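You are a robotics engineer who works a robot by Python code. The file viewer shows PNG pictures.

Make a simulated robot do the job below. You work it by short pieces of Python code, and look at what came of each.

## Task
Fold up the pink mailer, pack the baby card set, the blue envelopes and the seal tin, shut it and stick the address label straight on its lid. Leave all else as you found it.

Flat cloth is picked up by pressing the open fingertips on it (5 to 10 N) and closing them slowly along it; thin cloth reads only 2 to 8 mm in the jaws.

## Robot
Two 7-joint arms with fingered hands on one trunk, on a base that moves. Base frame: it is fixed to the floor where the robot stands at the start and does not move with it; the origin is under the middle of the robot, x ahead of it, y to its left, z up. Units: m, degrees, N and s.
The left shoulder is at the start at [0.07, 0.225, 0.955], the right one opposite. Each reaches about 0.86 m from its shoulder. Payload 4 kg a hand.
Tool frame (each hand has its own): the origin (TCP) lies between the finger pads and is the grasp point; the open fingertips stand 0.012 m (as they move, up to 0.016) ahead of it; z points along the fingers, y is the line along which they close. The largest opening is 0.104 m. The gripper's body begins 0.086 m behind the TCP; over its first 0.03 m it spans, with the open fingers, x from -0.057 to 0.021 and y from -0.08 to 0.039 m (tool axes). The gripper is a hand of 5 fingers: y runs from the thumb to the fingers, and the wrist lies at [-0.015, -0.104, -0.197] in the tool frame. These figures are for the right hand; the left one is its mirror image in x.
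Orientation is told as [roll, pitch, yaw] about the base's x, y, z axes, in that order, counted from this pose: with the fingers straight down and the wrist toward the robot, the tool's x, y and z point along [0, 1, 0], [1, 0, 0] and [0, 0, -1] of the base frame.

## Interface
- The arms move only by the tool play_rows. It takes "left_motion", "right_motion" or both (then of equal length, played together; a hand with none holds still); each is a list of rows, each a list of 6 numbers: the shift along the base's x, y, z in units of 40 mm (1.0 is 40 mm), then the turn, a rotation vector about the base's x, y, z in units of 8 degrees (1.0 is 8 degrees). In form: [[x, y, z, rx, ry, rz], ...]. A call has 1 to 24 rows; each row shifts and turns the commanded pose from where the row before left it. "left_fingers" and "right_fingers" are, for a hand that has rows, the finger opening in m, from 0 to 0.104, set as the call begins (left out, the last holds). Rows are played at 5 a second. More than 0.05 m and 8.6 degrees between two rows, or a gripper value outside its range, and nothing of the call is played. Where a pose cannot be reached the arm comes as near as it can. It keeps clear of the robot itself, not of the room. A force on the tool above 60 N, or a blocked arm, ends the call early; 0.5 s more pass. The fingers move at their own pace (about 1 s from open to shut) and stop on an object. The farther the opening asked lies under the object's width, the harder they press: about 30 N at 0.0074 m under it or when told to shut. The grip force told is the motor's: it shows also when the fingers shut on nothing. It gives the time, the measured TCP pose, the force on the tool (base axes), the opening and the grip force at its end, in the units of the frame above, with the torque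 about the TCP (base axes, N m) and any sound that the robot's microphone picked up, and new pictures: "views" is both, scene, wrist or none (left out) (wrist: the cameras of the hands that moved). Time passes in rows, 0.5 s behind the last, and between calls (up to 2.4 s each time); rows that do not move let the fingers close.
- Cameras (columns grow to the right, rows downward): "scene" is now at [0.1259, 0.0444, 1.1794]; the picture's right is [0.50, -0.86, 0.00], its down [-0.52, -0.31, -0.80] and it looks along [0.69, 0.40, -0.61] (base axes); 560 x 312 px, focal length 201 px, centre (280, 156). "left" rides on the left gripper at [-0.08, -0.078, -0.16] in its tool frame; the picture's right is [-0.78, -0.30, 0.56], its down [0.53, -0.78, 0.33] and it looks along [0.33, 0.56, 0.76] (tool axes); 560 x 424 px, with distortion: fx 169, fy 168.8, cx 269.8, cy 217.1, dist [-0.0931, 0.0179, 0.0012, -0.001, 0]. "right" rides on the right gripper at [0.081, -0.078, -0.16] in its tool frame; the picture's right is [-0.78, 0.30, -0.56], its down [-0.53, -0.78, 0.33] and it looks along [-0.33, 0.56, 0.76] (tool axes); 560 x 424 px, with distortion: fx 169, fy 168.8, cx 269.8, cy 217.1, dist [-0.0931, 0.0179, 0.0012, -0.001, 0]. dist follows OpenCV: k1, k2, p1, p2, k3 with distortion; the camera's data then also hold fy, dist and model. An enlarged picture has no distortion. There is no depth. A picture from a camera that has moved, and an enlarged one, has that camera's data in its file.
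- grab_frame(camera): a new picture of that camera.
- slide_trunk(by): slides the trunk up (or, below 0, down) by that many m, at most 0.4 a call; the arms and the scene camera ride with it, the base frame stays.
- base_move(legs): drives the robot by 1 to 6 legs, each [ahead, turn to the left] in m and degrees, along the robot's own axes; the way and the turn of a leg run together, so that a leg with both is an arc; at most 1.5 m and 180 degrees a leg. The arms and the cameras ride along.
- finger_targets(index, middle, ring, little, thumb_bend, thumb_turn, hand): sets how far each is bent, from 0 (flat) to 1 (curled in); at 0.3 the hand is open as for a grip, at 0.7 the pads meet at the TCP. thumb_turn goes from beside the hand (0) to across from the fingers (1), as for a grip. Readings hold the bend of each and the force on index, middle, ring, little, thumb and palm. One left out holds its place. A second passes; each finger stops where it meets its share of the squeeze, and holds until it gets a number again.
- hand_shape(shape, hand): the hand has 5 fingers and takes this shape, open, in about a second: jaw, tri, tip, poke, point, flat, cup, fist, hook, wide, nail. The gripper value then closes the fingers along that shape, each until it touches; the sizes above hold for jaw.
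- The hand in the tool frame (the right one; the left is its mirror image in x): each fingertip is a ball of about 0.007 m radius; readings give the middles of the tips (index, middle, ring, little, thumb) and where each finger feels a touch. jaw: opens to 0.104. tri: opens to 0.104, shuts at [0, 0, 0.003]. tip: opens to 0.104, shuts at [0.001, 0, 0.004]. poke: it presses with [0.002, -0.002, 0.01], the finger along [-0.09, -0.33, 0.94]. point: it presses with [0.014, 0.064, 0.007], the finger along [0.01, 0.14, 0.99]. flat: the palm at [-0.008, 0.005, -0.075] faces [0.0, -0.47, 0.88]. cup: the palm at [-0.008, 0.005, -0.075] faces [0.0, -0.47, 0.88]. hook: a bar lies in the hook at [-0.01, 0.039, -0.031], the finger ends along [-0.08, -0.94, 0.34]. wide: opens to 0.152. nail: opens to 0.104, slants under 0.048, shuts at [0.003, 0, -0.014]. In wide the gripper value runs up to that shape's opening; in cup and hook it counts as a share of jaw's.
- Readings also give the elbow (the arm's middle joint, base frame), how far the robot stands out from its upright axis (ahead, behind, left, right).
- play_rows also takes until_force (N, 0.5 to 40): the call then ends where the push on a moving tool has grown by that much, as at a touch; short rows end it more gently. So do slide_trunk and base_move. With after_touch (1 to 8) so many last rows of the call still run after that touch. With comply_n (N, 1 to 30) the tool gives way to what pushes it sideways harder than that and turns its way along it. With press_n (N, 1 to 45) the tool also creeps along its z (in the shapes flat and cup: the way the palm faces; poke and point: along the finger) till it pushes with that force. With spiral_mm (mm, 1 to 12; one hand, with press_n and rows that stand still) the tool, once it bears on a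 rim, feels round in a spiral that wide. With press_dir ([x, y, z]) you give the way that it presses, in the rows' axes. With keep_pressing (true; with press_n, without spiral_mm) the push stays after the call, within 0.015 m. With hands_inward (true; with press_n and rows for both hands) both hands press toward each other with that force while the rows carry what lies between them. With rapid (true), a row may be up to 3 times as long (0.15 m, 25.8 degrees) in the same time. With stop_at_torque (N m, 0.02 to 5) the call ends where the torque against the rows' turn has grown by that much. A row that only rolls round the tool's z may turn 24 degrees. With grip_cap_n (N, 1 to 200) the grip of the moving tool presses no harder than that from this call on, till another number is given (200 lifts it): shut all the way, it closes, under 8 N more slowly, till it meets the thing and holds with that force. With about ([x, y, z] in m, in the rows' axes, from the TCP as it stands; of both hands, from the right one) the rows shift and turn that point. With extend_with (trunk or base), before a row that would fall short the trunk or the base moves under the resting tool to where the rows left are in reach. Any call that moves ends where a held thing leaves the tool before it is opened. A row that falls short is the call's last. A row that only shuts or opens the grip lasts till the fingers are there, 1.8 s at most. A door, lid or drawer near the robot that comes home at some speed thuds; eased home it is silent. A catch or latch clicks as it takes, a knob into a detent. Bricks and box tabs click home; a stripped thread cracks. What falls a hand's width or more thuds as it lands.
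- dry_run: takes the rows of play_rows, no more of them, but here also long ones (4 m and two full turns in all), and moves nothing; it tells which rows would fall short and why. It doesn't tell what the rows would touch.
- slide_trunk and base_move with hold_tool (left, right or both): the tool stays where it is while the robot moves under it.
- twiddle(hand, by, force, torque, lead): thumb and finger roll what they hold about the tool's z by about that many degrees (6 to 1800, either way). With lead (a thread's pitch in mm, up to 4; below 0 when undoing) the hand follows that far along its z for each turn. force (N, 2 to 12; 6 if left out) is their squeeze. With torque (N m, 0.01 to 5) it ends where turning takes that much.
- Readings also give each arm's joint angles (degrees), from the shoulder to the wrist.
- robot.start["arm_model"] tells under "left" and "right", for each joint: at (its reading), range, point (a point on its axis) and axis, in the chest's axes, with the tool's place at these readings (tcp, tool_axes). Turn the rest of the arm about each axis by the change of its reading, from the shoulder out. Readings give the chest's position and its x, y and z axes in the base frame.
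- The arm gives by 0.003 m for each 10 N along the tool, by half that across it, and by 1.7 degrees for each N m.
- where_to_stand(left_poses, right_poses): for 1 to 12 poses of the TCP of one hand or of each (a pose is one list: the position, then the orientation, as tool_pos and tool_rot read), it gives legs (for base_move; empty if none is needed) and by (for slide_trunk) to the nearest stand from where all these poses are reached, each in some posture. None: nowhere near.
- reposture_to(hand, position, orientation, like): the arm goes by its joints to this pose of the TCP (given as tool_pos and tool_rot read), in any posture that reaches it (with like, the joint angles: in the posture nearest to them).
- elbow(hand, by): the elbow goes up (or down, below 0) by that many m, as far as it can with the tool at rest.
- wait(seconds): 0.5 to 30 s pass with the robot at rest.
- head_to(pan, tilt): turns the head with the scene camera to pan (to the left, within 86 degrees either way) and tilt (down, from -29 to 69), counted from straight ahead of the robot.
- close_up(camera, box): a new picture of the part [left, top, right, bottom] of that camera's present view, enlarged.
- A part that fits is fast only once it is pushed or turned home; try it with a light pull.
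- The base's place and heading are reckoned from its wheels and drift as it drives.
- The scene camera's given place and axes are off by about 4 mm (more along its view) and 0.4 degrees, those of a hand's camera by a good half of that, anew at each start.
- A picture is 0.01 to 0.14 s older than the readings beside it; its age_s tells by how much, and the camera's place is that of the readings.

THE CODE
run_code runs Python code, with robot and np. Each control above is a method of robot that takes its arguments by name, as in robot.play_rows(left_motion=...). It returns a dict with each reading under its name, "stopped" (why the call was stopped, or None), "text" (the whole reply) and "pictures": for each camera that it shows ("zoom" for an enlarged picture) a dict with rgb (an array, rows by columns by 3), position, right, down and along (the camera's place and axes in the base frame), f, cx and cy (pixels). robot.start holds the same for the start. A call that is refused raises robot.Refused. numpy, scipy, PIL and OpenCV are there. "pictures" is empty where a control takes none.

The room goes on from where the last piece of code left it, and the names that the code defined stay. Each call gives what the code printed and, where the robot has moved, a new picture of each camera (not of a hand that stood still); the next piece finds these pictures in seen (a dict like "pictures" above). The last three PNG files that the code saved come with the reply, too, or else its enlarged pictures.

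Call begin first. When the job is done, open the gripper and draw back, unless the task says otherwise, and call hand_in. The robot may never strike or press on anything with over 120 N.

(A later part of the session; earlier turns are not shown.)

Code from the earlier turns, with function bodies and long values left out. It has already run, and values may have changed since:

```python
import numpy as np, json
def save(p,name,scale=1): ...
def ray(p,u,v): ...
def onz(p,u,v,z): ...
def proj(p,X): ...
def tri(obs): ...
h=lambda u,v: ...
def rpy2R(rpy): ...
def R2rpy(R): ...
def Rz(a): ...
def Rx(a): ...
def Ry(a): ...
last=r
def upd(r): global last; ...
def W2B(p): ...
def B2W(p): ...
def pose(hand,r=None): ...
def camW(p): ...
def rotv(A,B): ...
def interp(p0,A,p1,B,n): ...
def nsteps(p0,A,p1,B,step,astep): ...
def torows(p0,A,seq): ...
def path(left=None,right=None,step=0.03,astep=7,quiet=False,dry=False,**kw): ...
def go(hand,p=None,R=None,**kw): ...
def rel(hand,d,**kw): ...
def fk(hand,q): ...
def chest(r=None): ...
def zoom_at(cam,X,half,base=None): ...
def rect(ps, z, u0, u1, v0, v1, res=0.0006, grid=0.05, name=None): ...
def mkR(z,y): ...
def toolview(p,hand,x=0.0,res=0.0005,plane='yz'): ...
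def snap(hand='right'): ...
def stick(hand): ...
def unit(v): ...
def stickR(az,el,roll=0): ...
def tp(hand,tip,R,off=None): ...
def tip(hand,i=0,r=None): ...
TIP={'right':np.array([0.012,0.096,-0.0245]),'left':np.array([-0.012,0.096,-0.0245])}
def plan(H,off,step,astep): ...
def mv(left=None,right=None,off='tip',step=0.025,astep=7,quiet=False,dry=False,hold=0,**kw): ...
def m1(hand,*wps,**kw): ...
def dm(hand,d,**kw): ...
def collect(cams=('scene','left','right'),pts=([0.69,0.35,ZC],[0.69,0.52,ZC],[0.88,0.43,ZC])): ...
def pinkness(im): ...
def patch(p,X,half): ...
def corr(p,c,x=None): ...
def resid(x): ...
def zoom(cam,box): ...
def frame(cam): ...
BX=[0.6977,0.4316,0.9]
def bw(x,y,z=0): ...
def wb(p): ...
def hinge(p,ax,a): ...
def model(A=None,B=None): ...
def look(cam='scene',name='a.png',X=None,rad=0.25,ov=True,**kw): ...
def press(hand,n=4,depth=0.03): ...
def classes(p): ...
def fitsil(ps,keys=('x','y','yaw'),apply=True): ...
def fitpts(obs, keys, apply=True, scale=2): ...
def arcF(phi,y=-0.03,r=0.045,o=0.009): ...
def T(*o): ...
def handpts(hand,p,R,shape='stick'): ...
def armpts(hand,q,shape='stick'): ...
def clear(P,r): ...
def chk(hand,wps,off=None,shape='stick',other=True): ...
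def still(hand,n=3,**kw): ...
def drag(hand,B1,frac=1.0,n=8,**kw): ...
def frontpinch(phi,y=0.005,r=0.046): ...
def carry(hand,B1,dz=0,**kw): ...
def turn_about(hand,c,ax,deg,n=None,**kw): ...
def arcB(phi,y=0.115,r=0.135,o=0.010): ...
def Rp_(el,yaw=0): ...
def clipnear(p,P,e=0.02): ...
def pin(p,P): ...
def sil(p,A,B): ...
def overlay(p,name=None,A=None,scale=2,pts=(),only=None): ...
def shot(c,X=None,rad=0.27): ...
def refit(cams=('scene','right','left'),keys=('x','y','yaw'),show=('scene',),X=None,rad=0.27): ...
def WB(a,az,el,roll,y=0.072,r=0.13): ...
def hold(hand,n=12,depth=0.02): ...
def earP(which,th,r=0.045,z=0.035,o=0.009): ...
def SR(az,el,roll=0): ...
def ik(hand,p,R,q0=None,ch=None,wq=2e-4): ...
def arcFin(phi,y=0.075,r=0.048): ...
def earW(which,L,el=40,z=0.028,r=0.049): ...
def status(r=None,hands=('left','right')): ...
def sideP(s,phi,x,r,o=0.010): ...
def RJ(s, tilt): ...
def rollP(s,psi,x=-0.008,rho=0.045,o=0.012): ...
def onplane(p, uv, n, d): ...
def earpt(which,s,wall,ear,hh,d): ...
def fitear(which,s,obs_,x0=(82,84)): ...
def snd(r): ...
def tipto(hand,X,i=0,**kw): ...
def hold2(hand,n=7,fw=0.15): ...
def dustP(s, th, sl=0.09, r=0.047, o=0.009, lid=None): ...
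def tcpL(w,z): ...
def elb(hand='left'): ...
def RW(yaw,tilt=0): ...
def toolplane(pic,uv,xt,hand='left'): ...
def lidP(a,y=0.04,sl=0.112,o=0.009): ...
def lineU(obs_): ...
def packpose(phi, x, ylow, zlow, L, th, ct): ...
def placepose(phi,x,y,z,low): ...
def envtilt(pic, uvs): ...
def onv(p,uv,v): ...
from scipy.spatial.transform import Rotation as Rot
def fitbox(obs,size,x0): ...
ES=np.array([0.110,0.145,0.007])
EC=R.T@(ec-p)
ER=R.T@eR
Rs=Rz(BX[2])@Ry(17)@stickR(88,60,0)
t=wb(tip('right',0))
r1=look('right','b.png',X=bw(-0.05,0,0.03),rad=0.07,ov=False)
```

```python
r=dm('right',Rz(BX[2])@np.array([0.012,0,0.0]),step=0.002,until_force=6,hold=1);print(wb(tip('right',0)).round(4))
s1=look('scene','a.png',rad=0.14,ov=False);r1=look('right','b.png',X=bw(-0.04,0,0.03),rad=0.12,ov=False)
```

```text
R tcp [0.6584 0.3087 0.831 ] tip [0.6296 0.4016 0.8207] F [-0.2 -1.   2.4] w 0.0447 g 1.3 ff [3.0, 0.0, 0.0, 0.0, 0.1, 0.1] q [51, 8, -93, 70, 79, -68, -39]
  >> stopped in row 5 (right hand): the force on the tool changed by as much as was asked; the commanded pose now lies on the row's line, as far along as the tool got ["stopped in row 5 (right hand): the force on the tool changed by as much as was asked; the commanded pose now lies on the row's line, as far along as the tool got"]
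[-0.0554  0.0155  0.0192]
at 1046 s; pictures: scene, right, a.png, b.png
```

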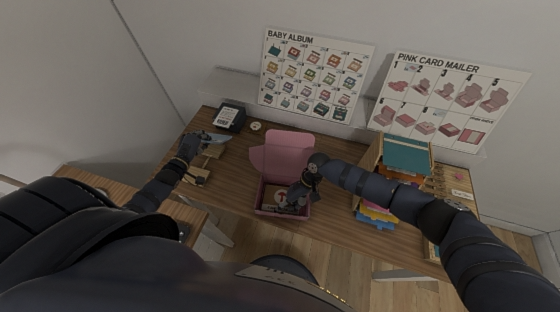

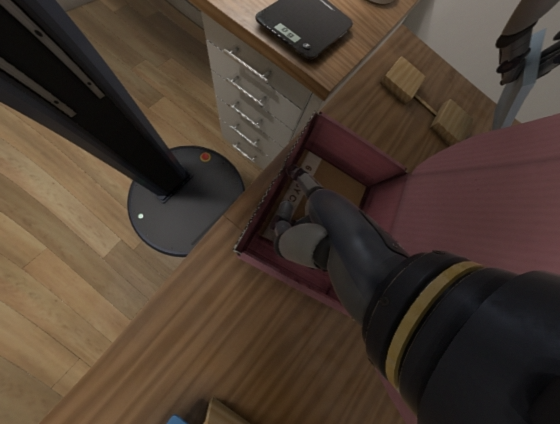

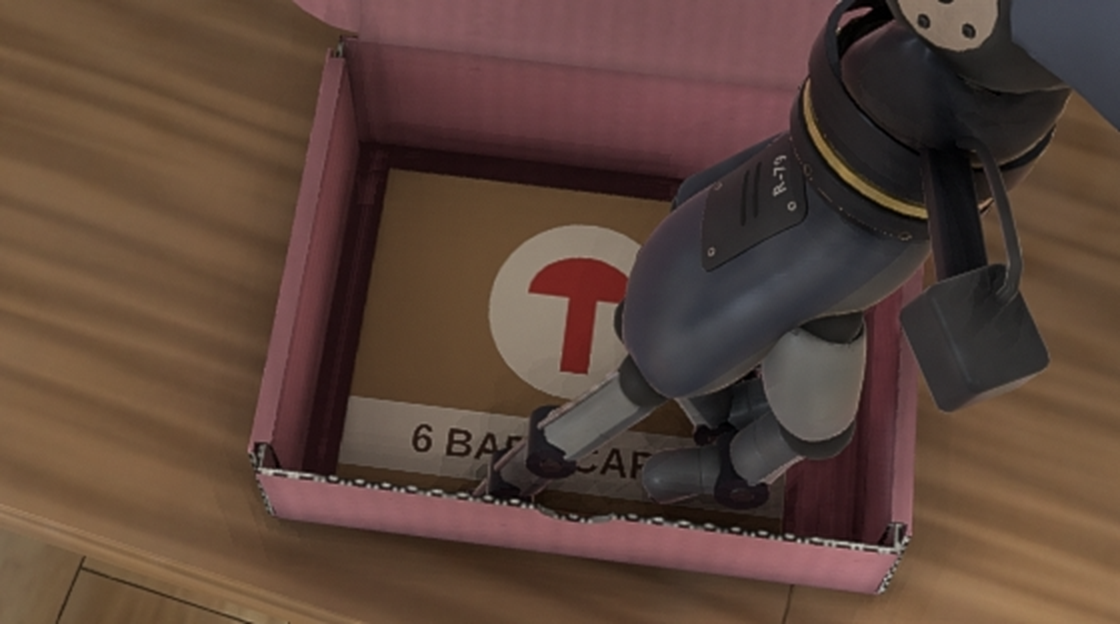

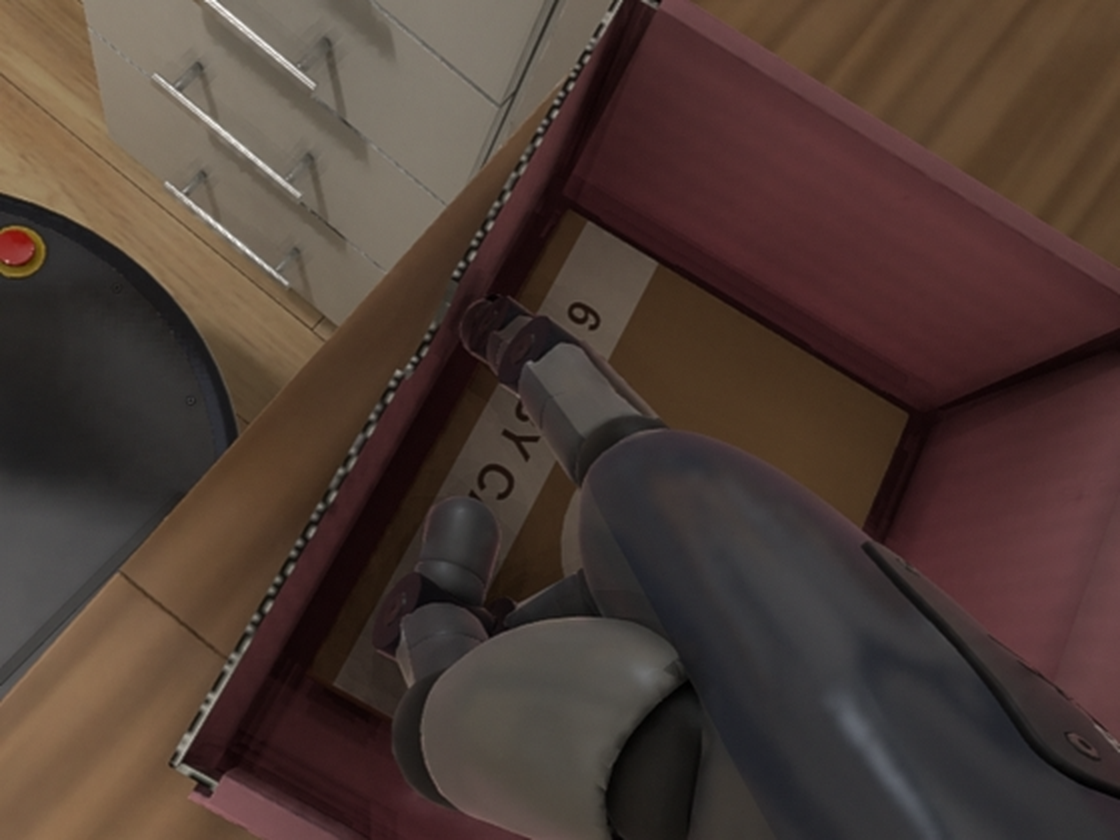

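```python
p,R=pose('right')
r=m1('right',(p+Rz(BX[2])@np.array([0.006,0,0.012]),R),(p+Rz(BX[2])@np.array([0.018,-0.005,0.085]),R),off='tcp',step=0.012)
W=[(np.array([0.655,0.26,0.93]),Rz(BX[2])@stickR(70,45,0)),(np.array([0.66,0.22,0.93]),Rz(BX[2])@stickR(55,25,0))]
chk('right',W,off=TIP['right'])
r=m1('right',*W,step=0.02)
ps=refit(cams=('scene','right'),keys=('x','y','yaw'),show=('scene','right'))
print(BX);status()
```

```text
R tcp [0.6775 0.3056 0.9146] tip [0.6454 0.3996 0.9048] F [ 0.5 -0.3  0. ] w 0.0454 g 0.2 ff [0.1, 0.1, 0.1, 0.1, 0.0, 0.0] q [58, 11, -89, 80, 82, -76, -33]
[0.655 0.26  0.93 ] [45, 52, -82, 116, 63, -50, -21] err 0.000 0.0 {'rack2': (0.03, 29)} other 0.364
[0.66 0.22 0.93] [34, 64, -86, 113, 71, -12, -31] err 0.000 0.0 {} other 0.405
R tcp [0.6355 0.136  0.8861] tip [0.6599 0.2226 0.9295] F [0.4 0.1 0.2] w 0.0454 g 0.1 ff [0.1, 0.0, 0.1, 0.0, 0.0, 0.1] q [34, 64, -87, 113, 69, -12, -28]
fit [ 0.6866  0.3883 11.8747] {} 14439.0
[np.float64(0.6865606866320841), np.float64(0.3882923087060559), np.float64(11.874731339195224)]
L tcp [0.7866 0.7427 0.9039] tip [0.7947 0.7361 0.9082] F [ 0.7 -0.2 -1.2] w 0.0048 g 15.7 ff [8.6, 2.7, 2.1, 0.1, 13.6, 0.0] q [-22, 32, 7, 85, 17, 18, 18]
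R tcp [0.6355 0.136  0.8861] tip [0.6599 0.2226 0.9295] F [0.4 0.1 0.2] w 0.0454 g 0.1 ff [0.1, 0.0, 0.1, 0.0, 0.0, 0.1] q [34, 64, -87, 113, 69, -12, -28]
at 1051 s; pictures: scene, right, a.png, b.png
```

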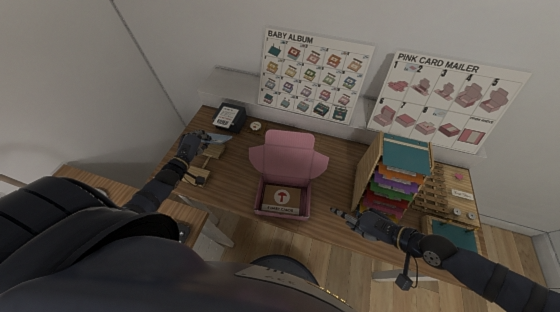

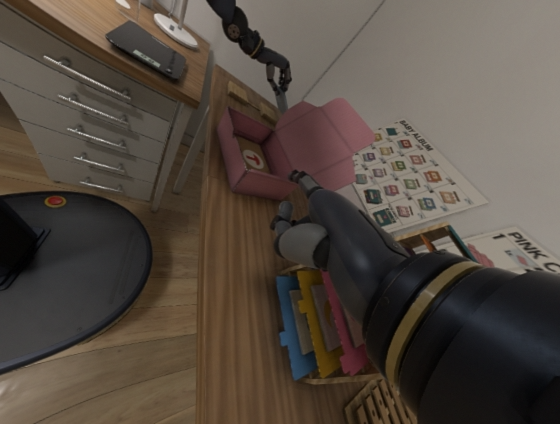

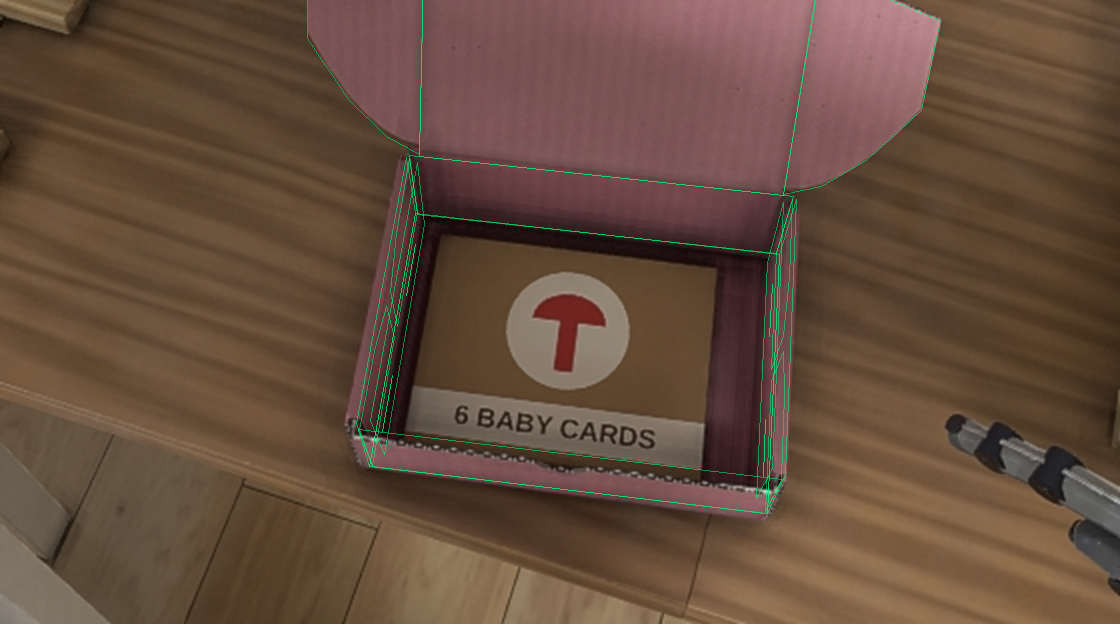

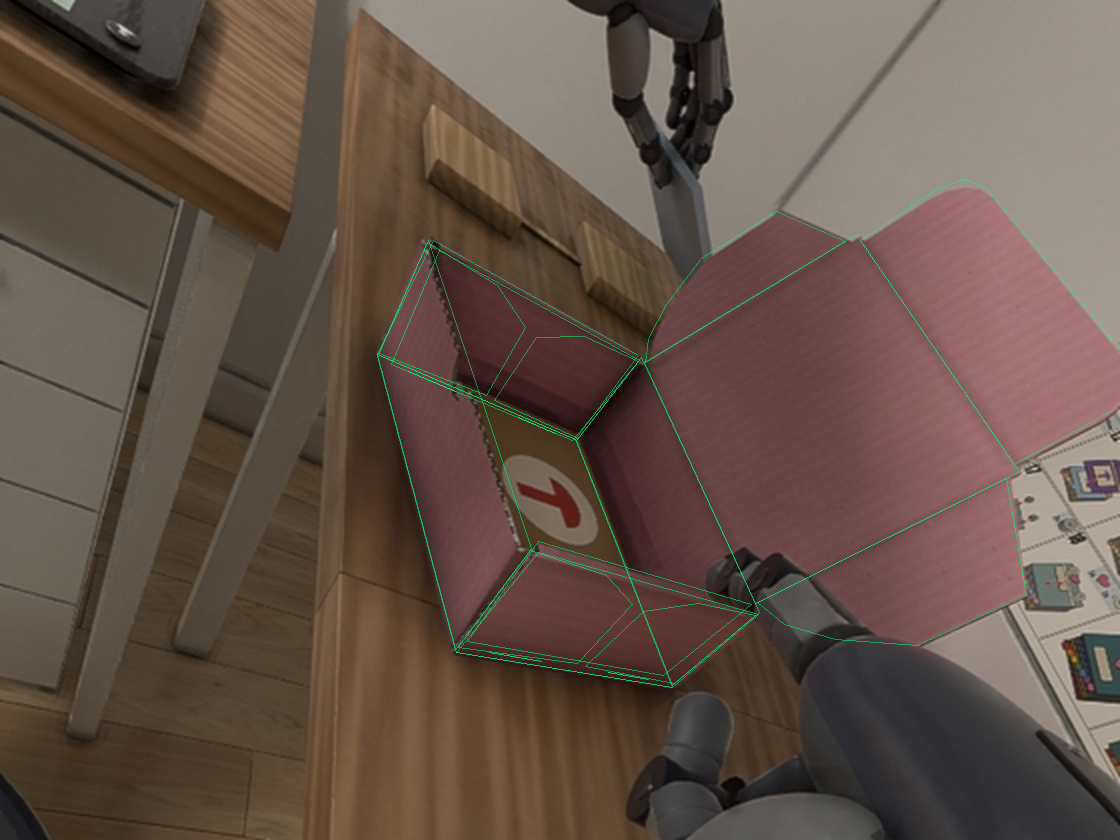

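```python
for uv in [(441,236),(717,268)]: print('card',onplane(ps['scene'],uv,[0,0,1],0.014).round(4))
def envpose(phi,x,y,z,yaw=0):
    Rk_=Rz(BX[2]+yaw)@Ry(phi);c=bw(x,y,z)-Rk_@np.array([0.055,0,-0.0035]);R=Rk_@ER.T;return c-R@EC,R
p,R=pose('left')
W=[(np.array([0.72,0.74,0.93]),R),(np.array([0.62,0.68,0.955]),R),(np.array([0.605,0.55,0.96]),envpose(38,0,0,0)[1]),envpose(38,0.025,0.0,0.085),envpose(38,0.046,0.0,0.075),envpose(38,0.046,0,0.014)]
chk('left',W,off=np.zeros(3),shape='x')
for p_,R_ in W: print([wb(p_+R_@(EC+ER@(np.array(s)*ES/2))).round(3).tolist() for s in [(1,-1,-1),(1,1,-1)]])
m1('left',*W[:5],off='tcp',dry=True,step=0.03)
```

```text
card [0.0492 0.0775 0.014 ]
card [ 0.0485 -0.0623  0.014 ]
[0.72 0.74 0.93] [-36, 28, 17, 97, 6, 18, 27] err 0.000 0.0 {} other 0.476
[0.62  0.68  0.955] [-54, 17, 20, 113, 4, 21, 22] err 0.000 0.0 {} other 0.450
[0.605 0.55  0.96 ] [-56, -7, 8, 122, -6, 18, 7] err 0.000 0.0 {} other 0.325
[0.638 0.364 0.95 ] [-51, -22, -16, 111, 11, 24, -37] err 0.000 0.0 {} other 0.159
[0.658 0.368 0.94 ] [-46, -22, -14, 109, 12, 22, -38] err 0.000 0.0 {} other 0.153
[0.658 0.368 0.879] [-40, -19, -11, 95, 14, 30, -35] err 0.000 0.0 {} other 0.156
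[[0.177, 0.27, 0.067], [0.19, 0.414, 0.062]]
[[0.067, 0.232, 0.092], [0.08, 0.376, 0.087]]
[[0.031, 0.116, 0.095], [0.031, 0.261, 0.095]]
[[0.025, -0.073, 0.085], [0.025, 0.072, 0.085]]
[[0.046, -0.073, 0.075], [0.046, 0.072, 0.075]]
[[0.046, -0.073, 0.014], [0.046, 0.072, 0.014]]
20 every row is in reach
left fingertips at the last pose, as now bent (base frame): [[0.752, -0.109, 0.944], [0.76, -0.093, 0.944], [0.764, -0.077, 0.946], [0.766, -0.061, 0.955], [0.745, -0.096, 0.931]]
at 1051 s; pictures: scene
```

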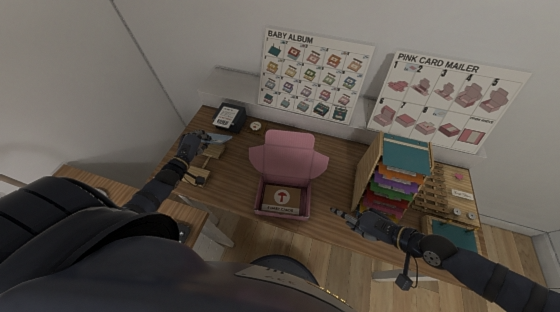

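```python
r=m1('left',W[0],(np.array([0.67,0.69,0.945]),R),off='tcp',step=0.015);print(elb('left'))
r=m1('left',(np.array([0.625,0.645,0.955]),R),off='tcp',step=0.015);print(elb('left'))
assert elb('left')[0]>0.21 or elb('left')[1]<0.66
r=m1('left',W[2],W[3],off='tcp',step=0.015,hold=2);print(elb('left'),snd(r))
Xg=bw(-0.01,0,0.10)
q1=look('right','a.png',X=Xg,rad=0.14,ov=False);q2=look('left','b.png',X=Xg,rad=0.13,ov=False);q3=look('scene','c.png',X=Xg,rad=0.15,ov=False)
```

```text
L tcp [0.6698 0.689  0.9454] tip [0.6779 0.6824 0.9497] F [-0.6 -0.4 -0.4] w 0.0048 g 15.9 ff [8.6, 2.7, 2.0, 0.0, 13.6, 0.0] q [-46, 23, 16, 109, 16, 17, 13]
  near left {'lamp': (0.037, 5)}
[0.178 0.656 1.136]
L tcp [0.6254 0.6449 0.9554] tip [0.6335 0.6383 0.9597] F [0.2 0.2 0. ] w 0.0048 g 16.2 ff [8.6, 2.7, 1.9, 0.0, 13.4, 0.0] q [-54, 16, 15, 116, 13, 19, 9]
[0.136 0.621 1.157]
L tcp [0.6386 0.3656 0.9499] tip [0.6472 0.3596 0.954 ] F [ 0.2 -0.3 -0.5] w 0.0049 g 15.8 ff [8.4, 2.7, 2.3, 0.0, 13.6, 0.0] q [-45, -7, -26, 111, 49, 32, -68]
[0.162 0.475 1.115] []
at 1060 s; pictures: scene, left, a.png, b.png, c.png
```

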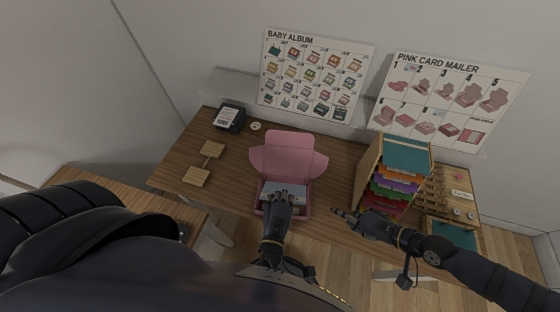

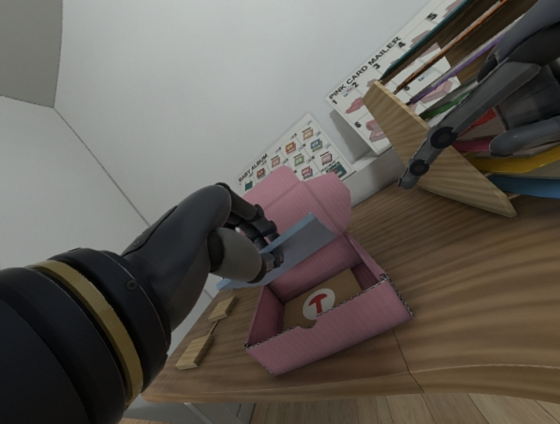

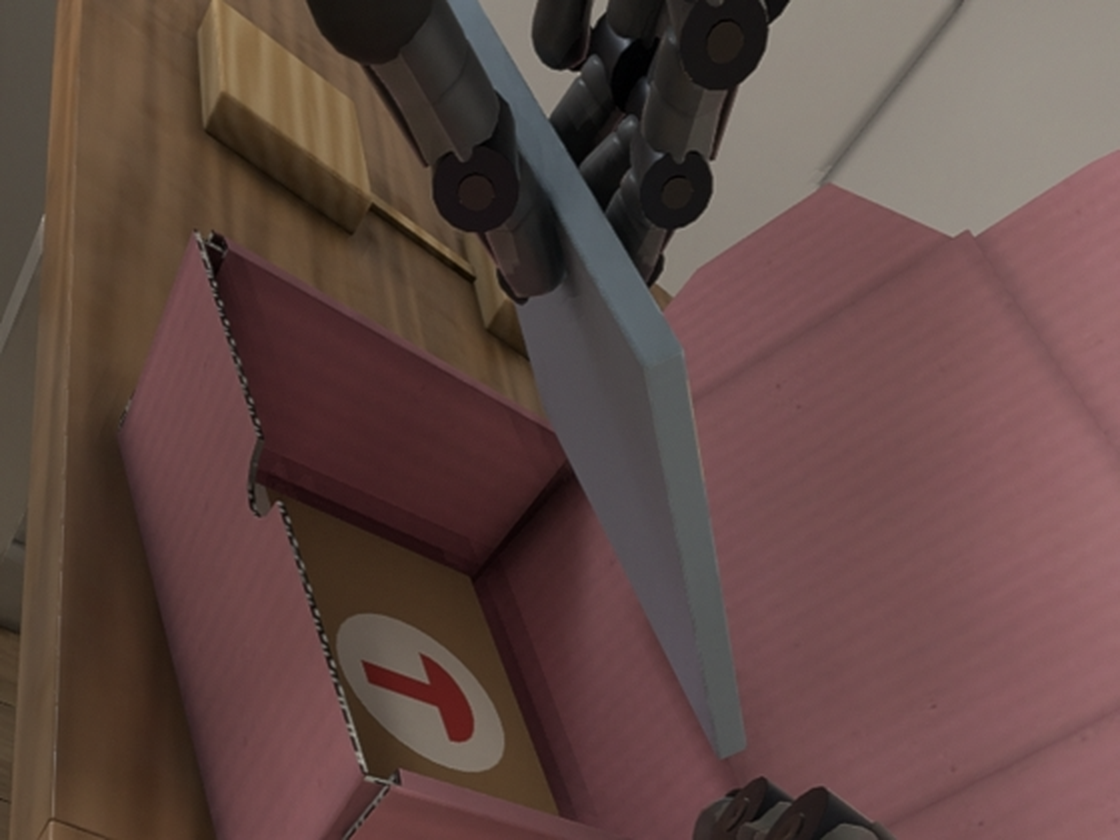

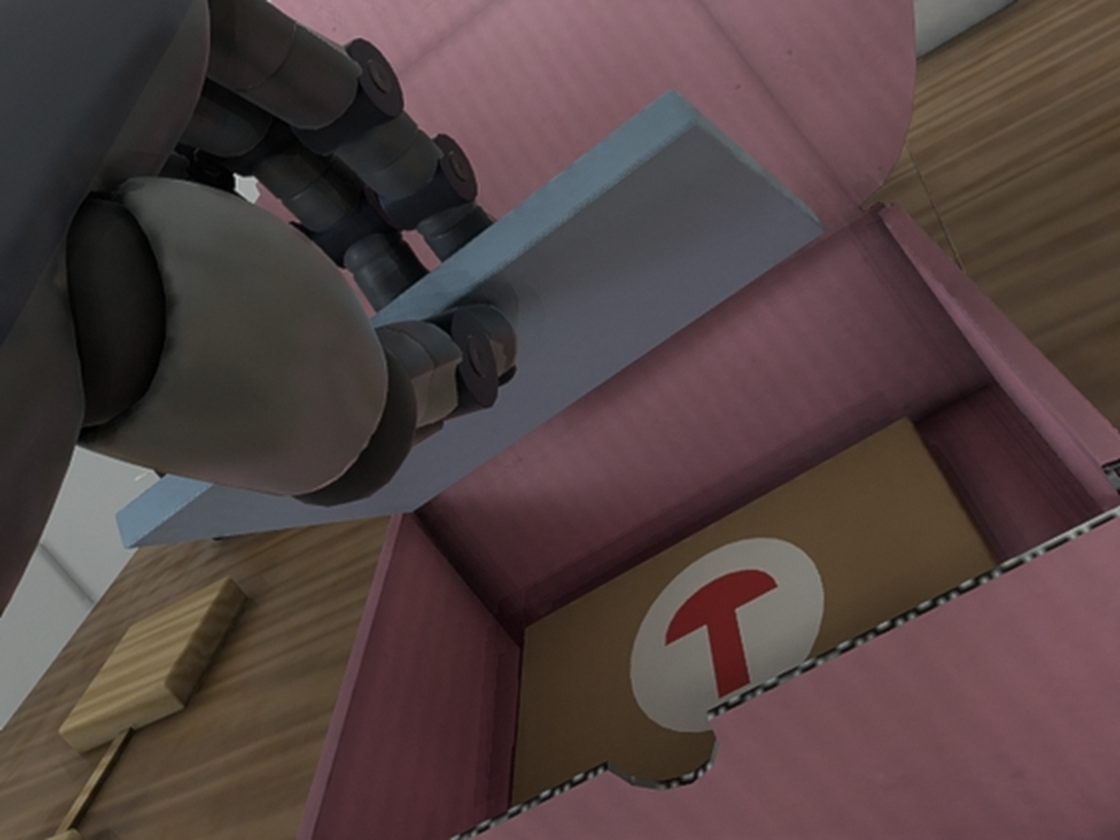

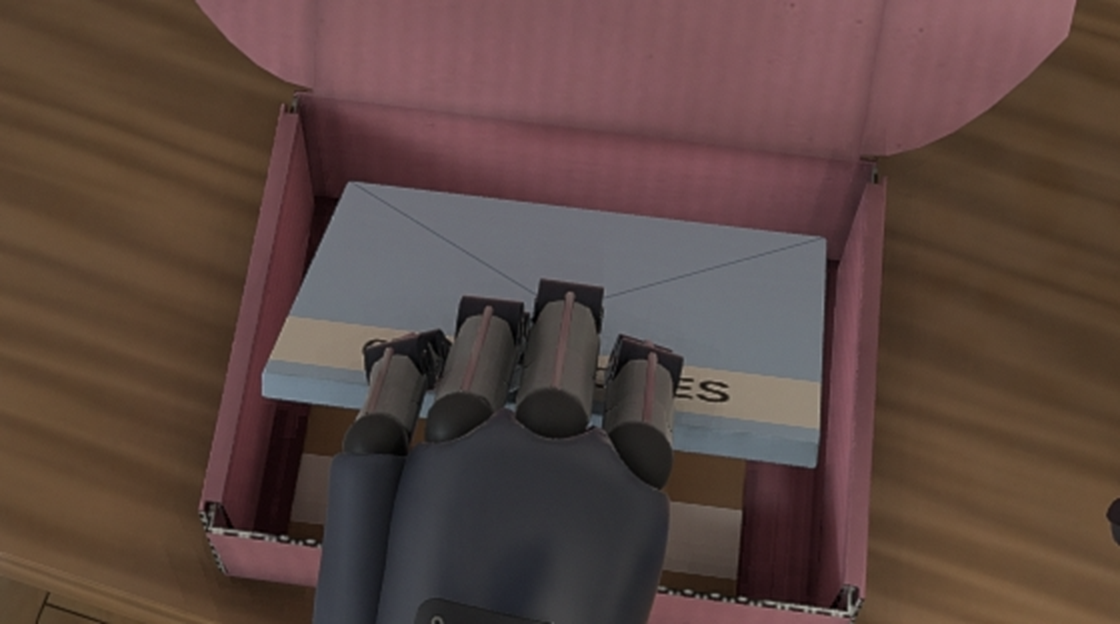

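```python
obs=[(q2,(-1,-1,1),(674,88)),(q2,(-1,-1,-1),(698,117)),(q2,(1,-1,-1),(825,230)),(q2,(-1,1,1),(115,514)),(q2,(-1,1,-1),(127,548)),
(q1,(-1,-1,1),(682,351)),(q1,(-1,-1,-1),(645,366)),(q1,(1,-1,1),(746,748)),(q1,(1,-1,-1),(720,757)),
(q3,(-1,-1,1),(819,441)),(q3,(-1,-1,-1),(815,468)),(q3,(1,-1,1),(826,238)),(q3,(1,1,1),(349,181)),(q3,(-1,1,1),(262,373)),(q3,(-1,1,-1),(262,397))]
p,R=pose('left')
ec,eR=fitbox(obs,ES,np.r_[p+R@EC,Rot.from_matrix(R@ER).as_rotvec()])
EC=R.T@(ec-p);ER=R.T@eR
print(wb(ec).round(4),Rot.from_matrix(Rz(-BX[2])@eR).as_euler('xyz',degrees=True).round(1),EC.round(4))
for i in (0,1,2,4): print(i,(eR.T@(tip('left',i)-ec)).round(4))
print('rims',[onplane(q3,uv,[0,0,1],0.0635).round(4) for uv in [(208,530),(858,614)]],[onplane(q2,uv,[0,0,1],0.0635).round(4) for uv in [(1118,510),(885,208),(400,514)]])
print('cards',[onplane(q2,uv,[0,0,1],0.014).round(4) for uv in [(909,418),(524,628)]])
r=m1('left',envpose(40,0.044,0.0,0.07),envpose(42,0.045,0,0.024),off='tcp',step=0.008,astep=2,until_force=1.5,hold=1)
print(wb(tip('left',4)).round(4))
Xg=bw(-0.01,0,0.05)
q1=look('right','a.png',X=Xg,rad=0.14,ov=False);q2=look('left','b.png',X=Xg,rad=0.13,ov=False);q3=look('scene','c.png',X=Xg,rad=0.15,ov=False)
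```

```text
res [0.0001 0.0002 0.0008 0.0006 0.0004 0.0011 0.0008 0.0009 0.0006 0.0003
 0.001  0.0008 0.0005 0.0012 0.0011]
[-0.0144 -0.0004  0.1172] [-3.2 37.  -3.3] [0.0143 0.0011 0.0479]
0 [-0.0442 -0.0218  0.0096]
1 [-0.0449 -0.0039  0.0107]
2 [-0.0476  0.0122  0.01  ]
4 [-0.046  -0.0132 -0.0083]
rims [array([-0.0721,  0.0959,  0.0635]), array([-0.074 , -0.093 ,  0.0635])] [array([-0.0754, -0.086 ,  0.0635]), array([ 0.0619, -0.0924,  0.0635]), array([0.0616, 0.0928, 0.0635])]
cards [array([ 0.0448, -0.0622,  0.014 ]), array([0.0484, 0.0771, 0.014 ])]
L tcp [0.6634 0.3679 0.8973] tip [0.6725 0.362  0.9004] F [ 0.4 -1.1 -0.8] w 0.0052 g 16.3 ff [8.6, 2.5, 2.0, 0.0, 13.3, 0.0] q [-23, 13, -47, 103, 87, 58, -87]
[-0.0324 -0.0143  0.0867]
at 1064 s; pictures: scene, left, a.png, b.png, c.png
```

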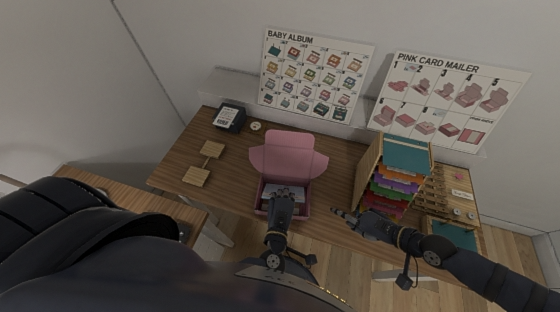

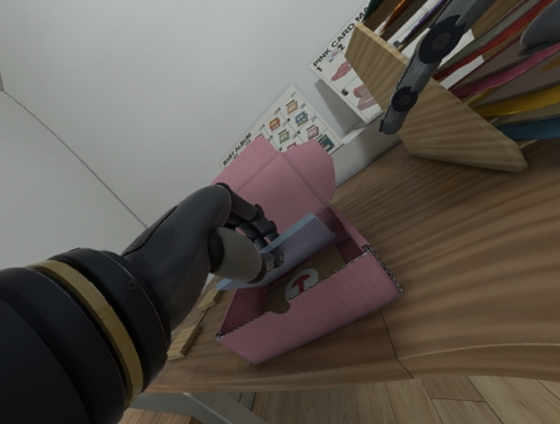

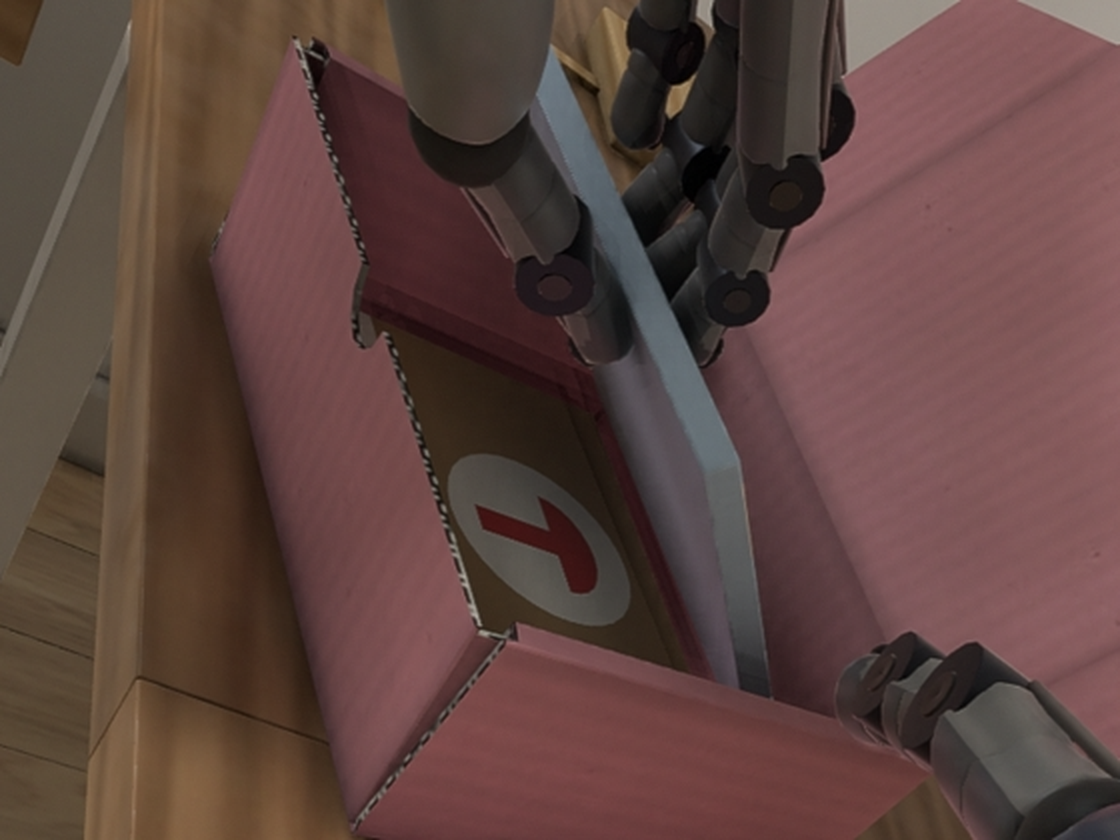

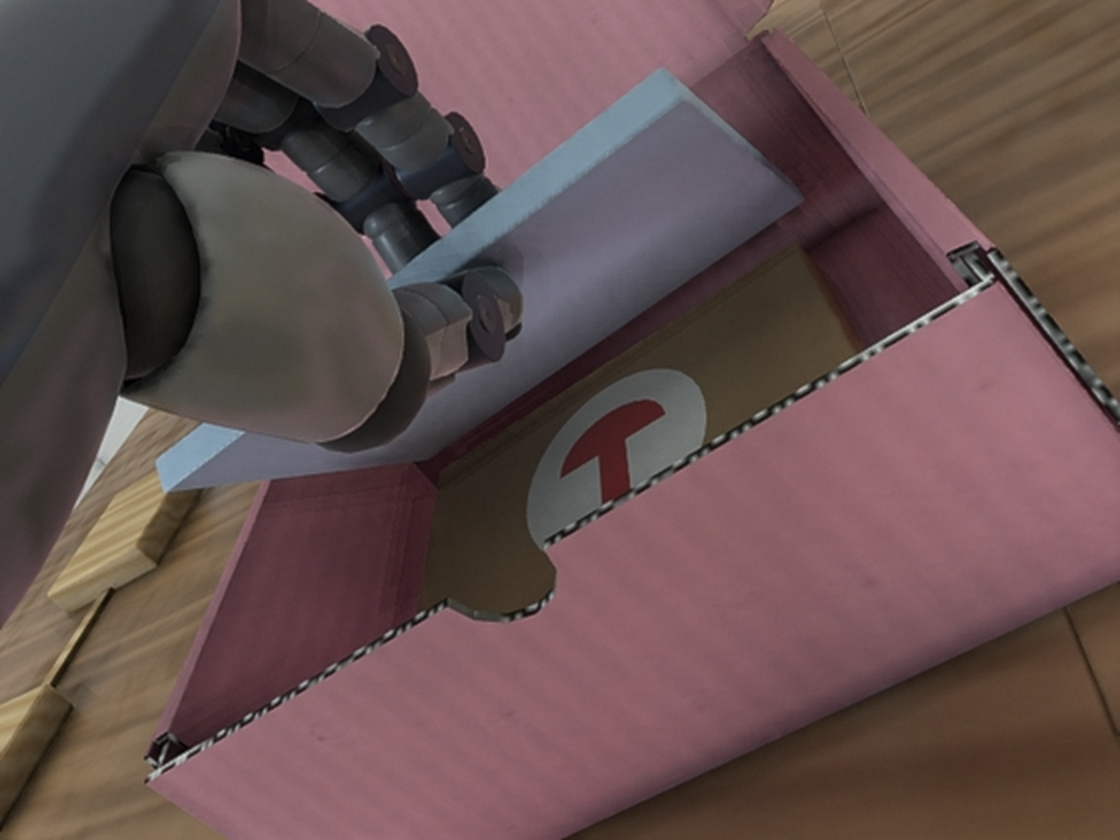

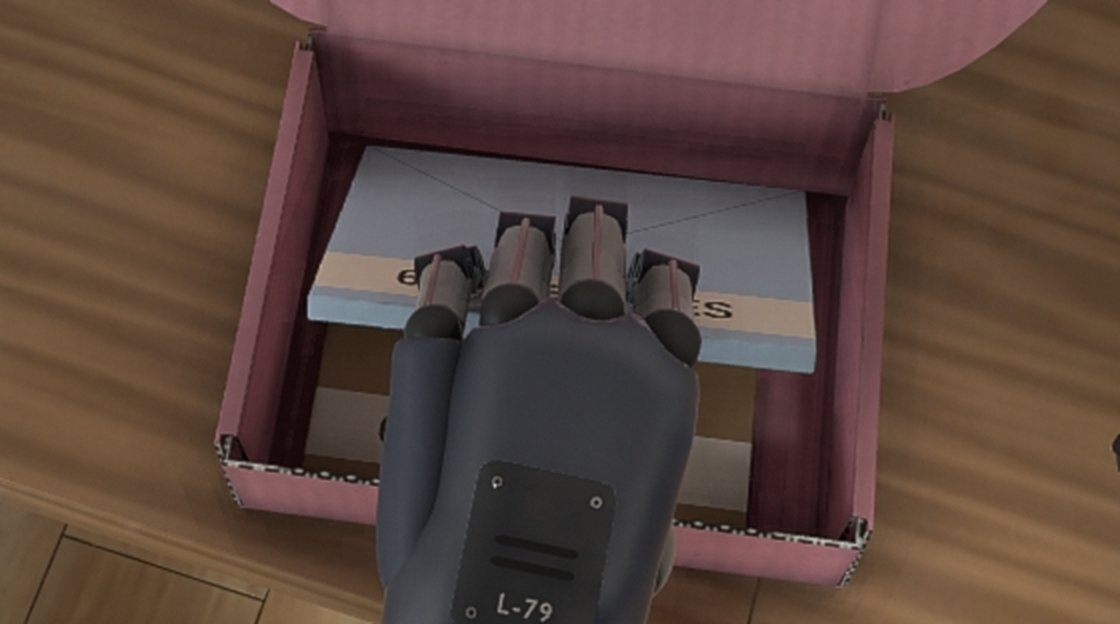

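```python
r=m1('left',envpose(41,0.048,0,0.018),envpose(40,0.052,0,0.010),off='tcp',step=0.002,astep=1,until_force=1.0,hold=1)
def lowedge():
    p,R=pose('left');return [wb(p+R@(EC+ER@(np.array(s)*ES/2))).round(4) for s in [(1,-1,-1),(1,1,-1)]]
print(lowedge(),wb(tip('left',4)).round(4))
p1_,_=envpose(35,0.055,0,0.010)
r=m1('left',(p1_,pose('left')[1]),off='tcp',step=0.002,until_force=2.0,hold=1)
print(lowedge(),wb(tip('left',4)).round(4))
q1=look('right','a.png',X=Xg,rad=0.14,ov=False);q2=look('left','b.png',X=Xg,rad=0.13,ov=False);q3=look('scene','c.png',X=Xg,rad=0.15,ov=False)
```

```text
L tcp [0.6665 0.3695 0.885 ] tip [0.6754 0.3637 0.8876] F [-0.4  0.6 -0.2] w 0.0052 g 15.8 ff [8.7, 2.5, 2.0, 0.1, 13.4, 0.0] q [-22, 13, -47, 100, 85, 58, -84]
  >> stopped in row 10 (left hand): the force on the tool changed by as much as was asked; the commanded pose now lies on the row's line, as far along as the tool got ["stopped in row 10 (left hand): the force on the tool changed by as much as was asked; the commanded pose now lies on the row's line, as far along as the tool got"]
[array([ 0.0507, -0.0722,  0.0117]), array([0.0511, 0.0728, 0.0128])] [-0.029  -0.0126  0.074 ]
L tcp [0.6628 0.3687 0.8763] tip [0.6714 0.3639 0.8793] F [0.9 0.2 0.3] w 0.0058 g 16.0 ff [7.9, 2.3, 2.7, 0.0, 12.8, 0.0] q [-21, 13, -47, 98, 84, 59, -82]
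[array([ 0.047 , -0.0722,  0.003 ]), array([0.0473, 0.0728, 0.0041])] [-0.0327 -0.0127  0.0653]
at 1068 s; pictures: scene, left, a.png, b.png, c.png
```

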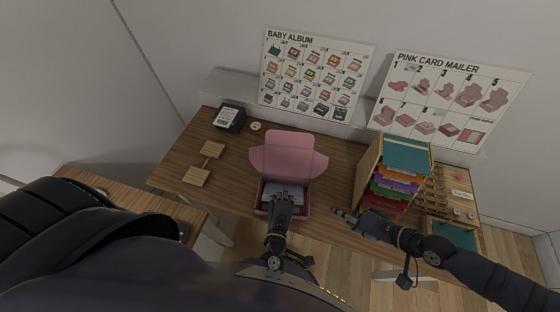

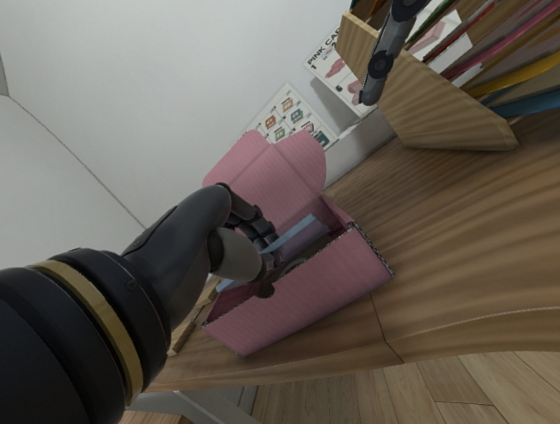

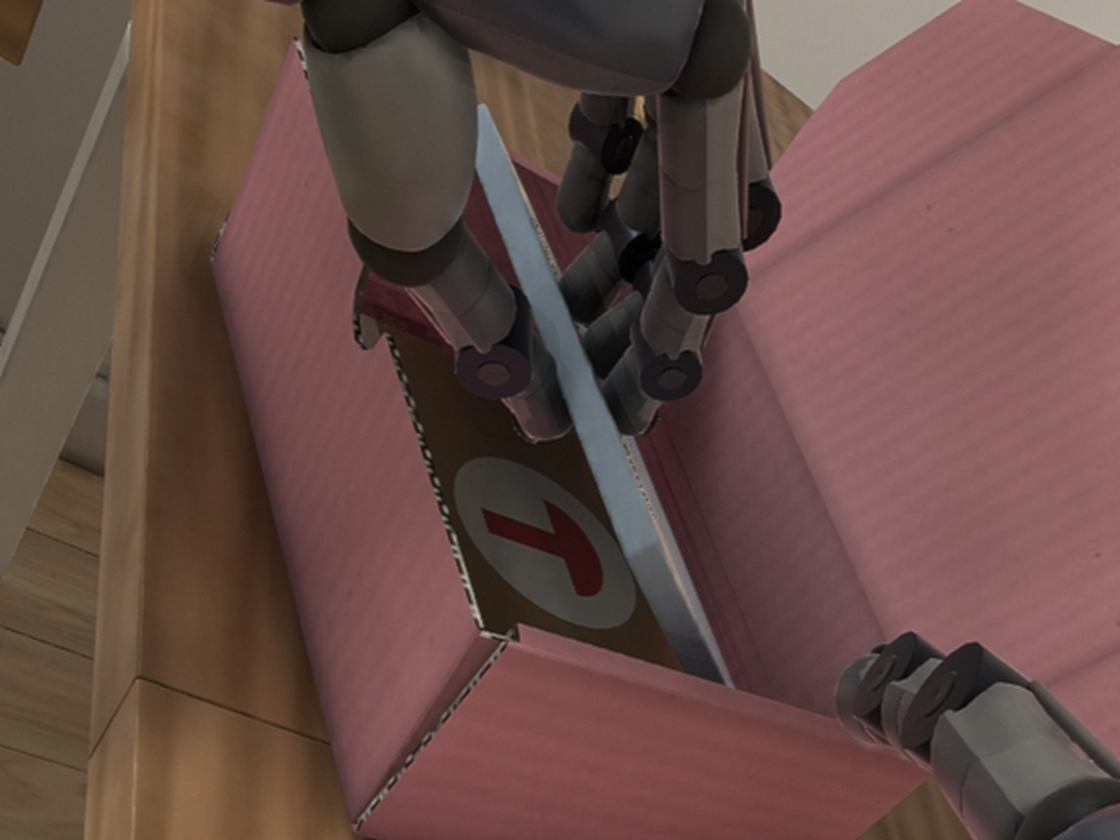

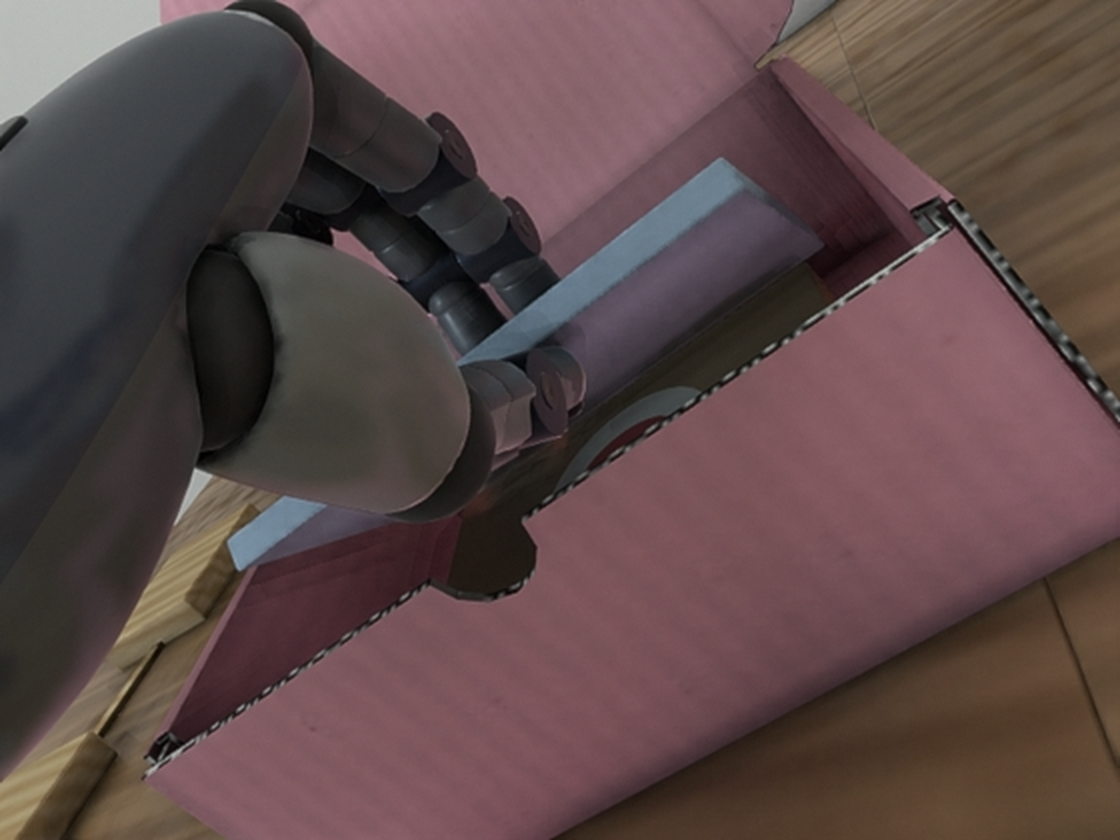

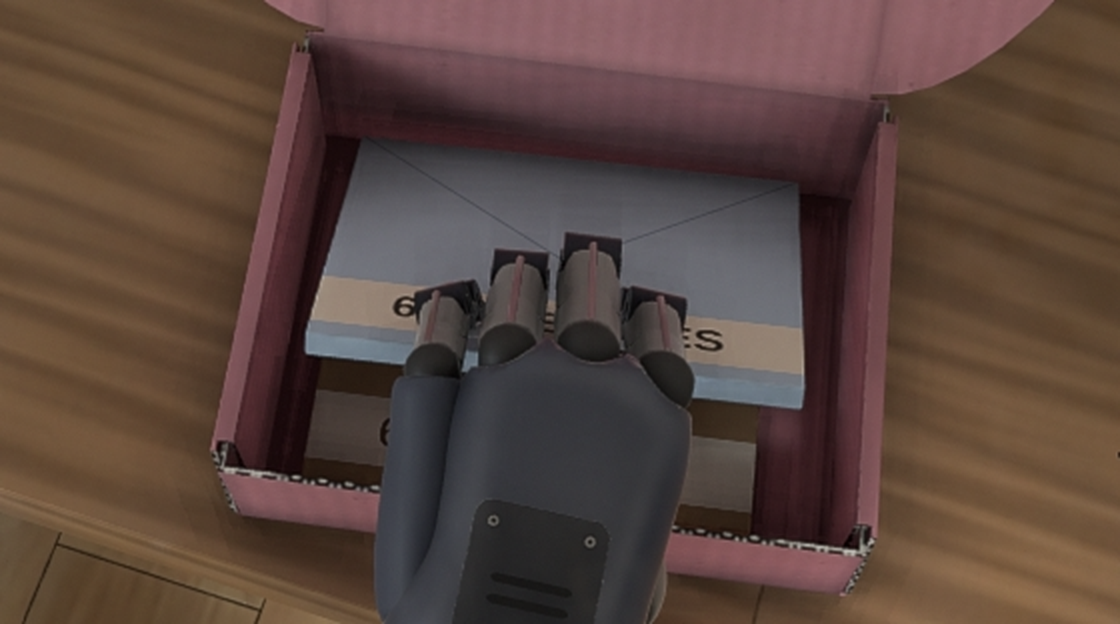

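```python
obs=[(q2,(-1,-1,1),(723,156)),(q2,(-1,-1,-1),(747,184)),(q2,(1,-1,-1),(824,244)),(q2,(-1,1,1),(227,541)),(q2,(-1,1,-1),(238,572)),
(q1,(-1,-1,1),(660,543)),(q1,(-1,-1,-1),(628,558)),(q1,(-1,1,1),(486,104)),
(q3,(-1,-1,1),(804,386)),(q3,(-1,-1,-1),(802,409)),(q3,(1,-1,1),(799,184)),(q3,(1,1,1),(362,137)),(q3,(-1,1,1),(306,333)),(q3,(-1,1,-1),(306,353))]
p,R=pose('left')
ec,eR=fitbox(obs,ES,np.r_[p+R@EC,Rot.from_matrix(R@ER).as_rotvec()])
print(wb(ec).round(4),Rot.from_matrix(Rz(-BX[2])@eR).as_euler('xyz',degrees=True).round(1))
print([wb(ec+eR@(np.array(s)*ES/2)).round(4) for s in [(1,-1,-1),(1,1,-1),(-1,-1,-1),(-1,1,-1)]])
for i in (0,1,2,4): print(i,(eR.T@(tip('left',i)-ec)).round(4))
print('IP',wb(T((q1,491,373),(q2,549,391))[0]).round(4))
print('cards',[onplane(q2,uv,[0,0,1],0.014).round(4) for uv in [(806,262)]])
```

```text
res [0.0008 0.0011 0.0007 0.0003 0.0005 0.0004 0.0002 0.0008 0.0004 0.0007
 0.0004 0.0011 0.0012 0.001 ]
[0.0106 0.0024 0.0467] [ 0.2 33.7  0.5]
[array([ 0.0549, -0.0697,  0.013 ]), array([0.0539, 0.0753, 0.0135]), array([-0.0366, -0.0706,  0.0741]), array([-0.0376,  0.0744,  0.0746])]
0 [-0.0427 -0.0228  0.0089]
1 [-0.0433 -0.0069  0.01  ]
2 [-0.0461  0.0096  0.0095]
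4 [-0.0465 -0.0147 -0.0086]
IP [-0.0546 -0.0214  0.0714]
cards [array([ 0.0506, -0.0632,  0.014 ])]
at 1068 s; pictures: none, as the robot has not moved
```

```python
r=dm('left',Rz(BX[2])@np.array([0.001,-0.002,0]),step=0.002,quiet=True)
r=still('left',2,left_fingers=0.015);print(snd(r))
p,R=pose('left')
r=m1('left',p+Rz(BX[2])@np.array([-0.012,0,0.007]),p+Rz(BX[2])@np.array([-0.026,0,0.018]),off='tcp',step=0.004,until_force=2.5,hold=1);print(snd(r))
q1=look('right','a.png',X=Xg,rad=0.14,ov=False);q2=look('left','b.png',X=Xg,rad=0.13,ov=False);q3=look('scene','c.png',X=Xg,rad=0.15,ov=False)
```

```text
L tcp [0.6634 0.3684 0.8754] tip [0.6734 0.3641 0.8809] F [ 0.2  0.1 -0.1] w 0.0116 g 0.0 ff [0.0, 0.1, 0.0, 0.1, 0.1, 0.0] q [-21, 13, -47, 97, 84, 59, -82]
[]
L tcp [0.6386 0.3616 0.8943] tip [0.6519 0.3574 0.9005] F [-0.8 -0.3 -1. ] w 0.0132 g 0.0 ff [0.0, 0.0, 0.0, 0.0, 0.0, 0.0] q [-25, 13, -49, 102, 83, 60, -84]
[]
at 1072 s; pictures: scene, left, a.png, b.png, c.png
```

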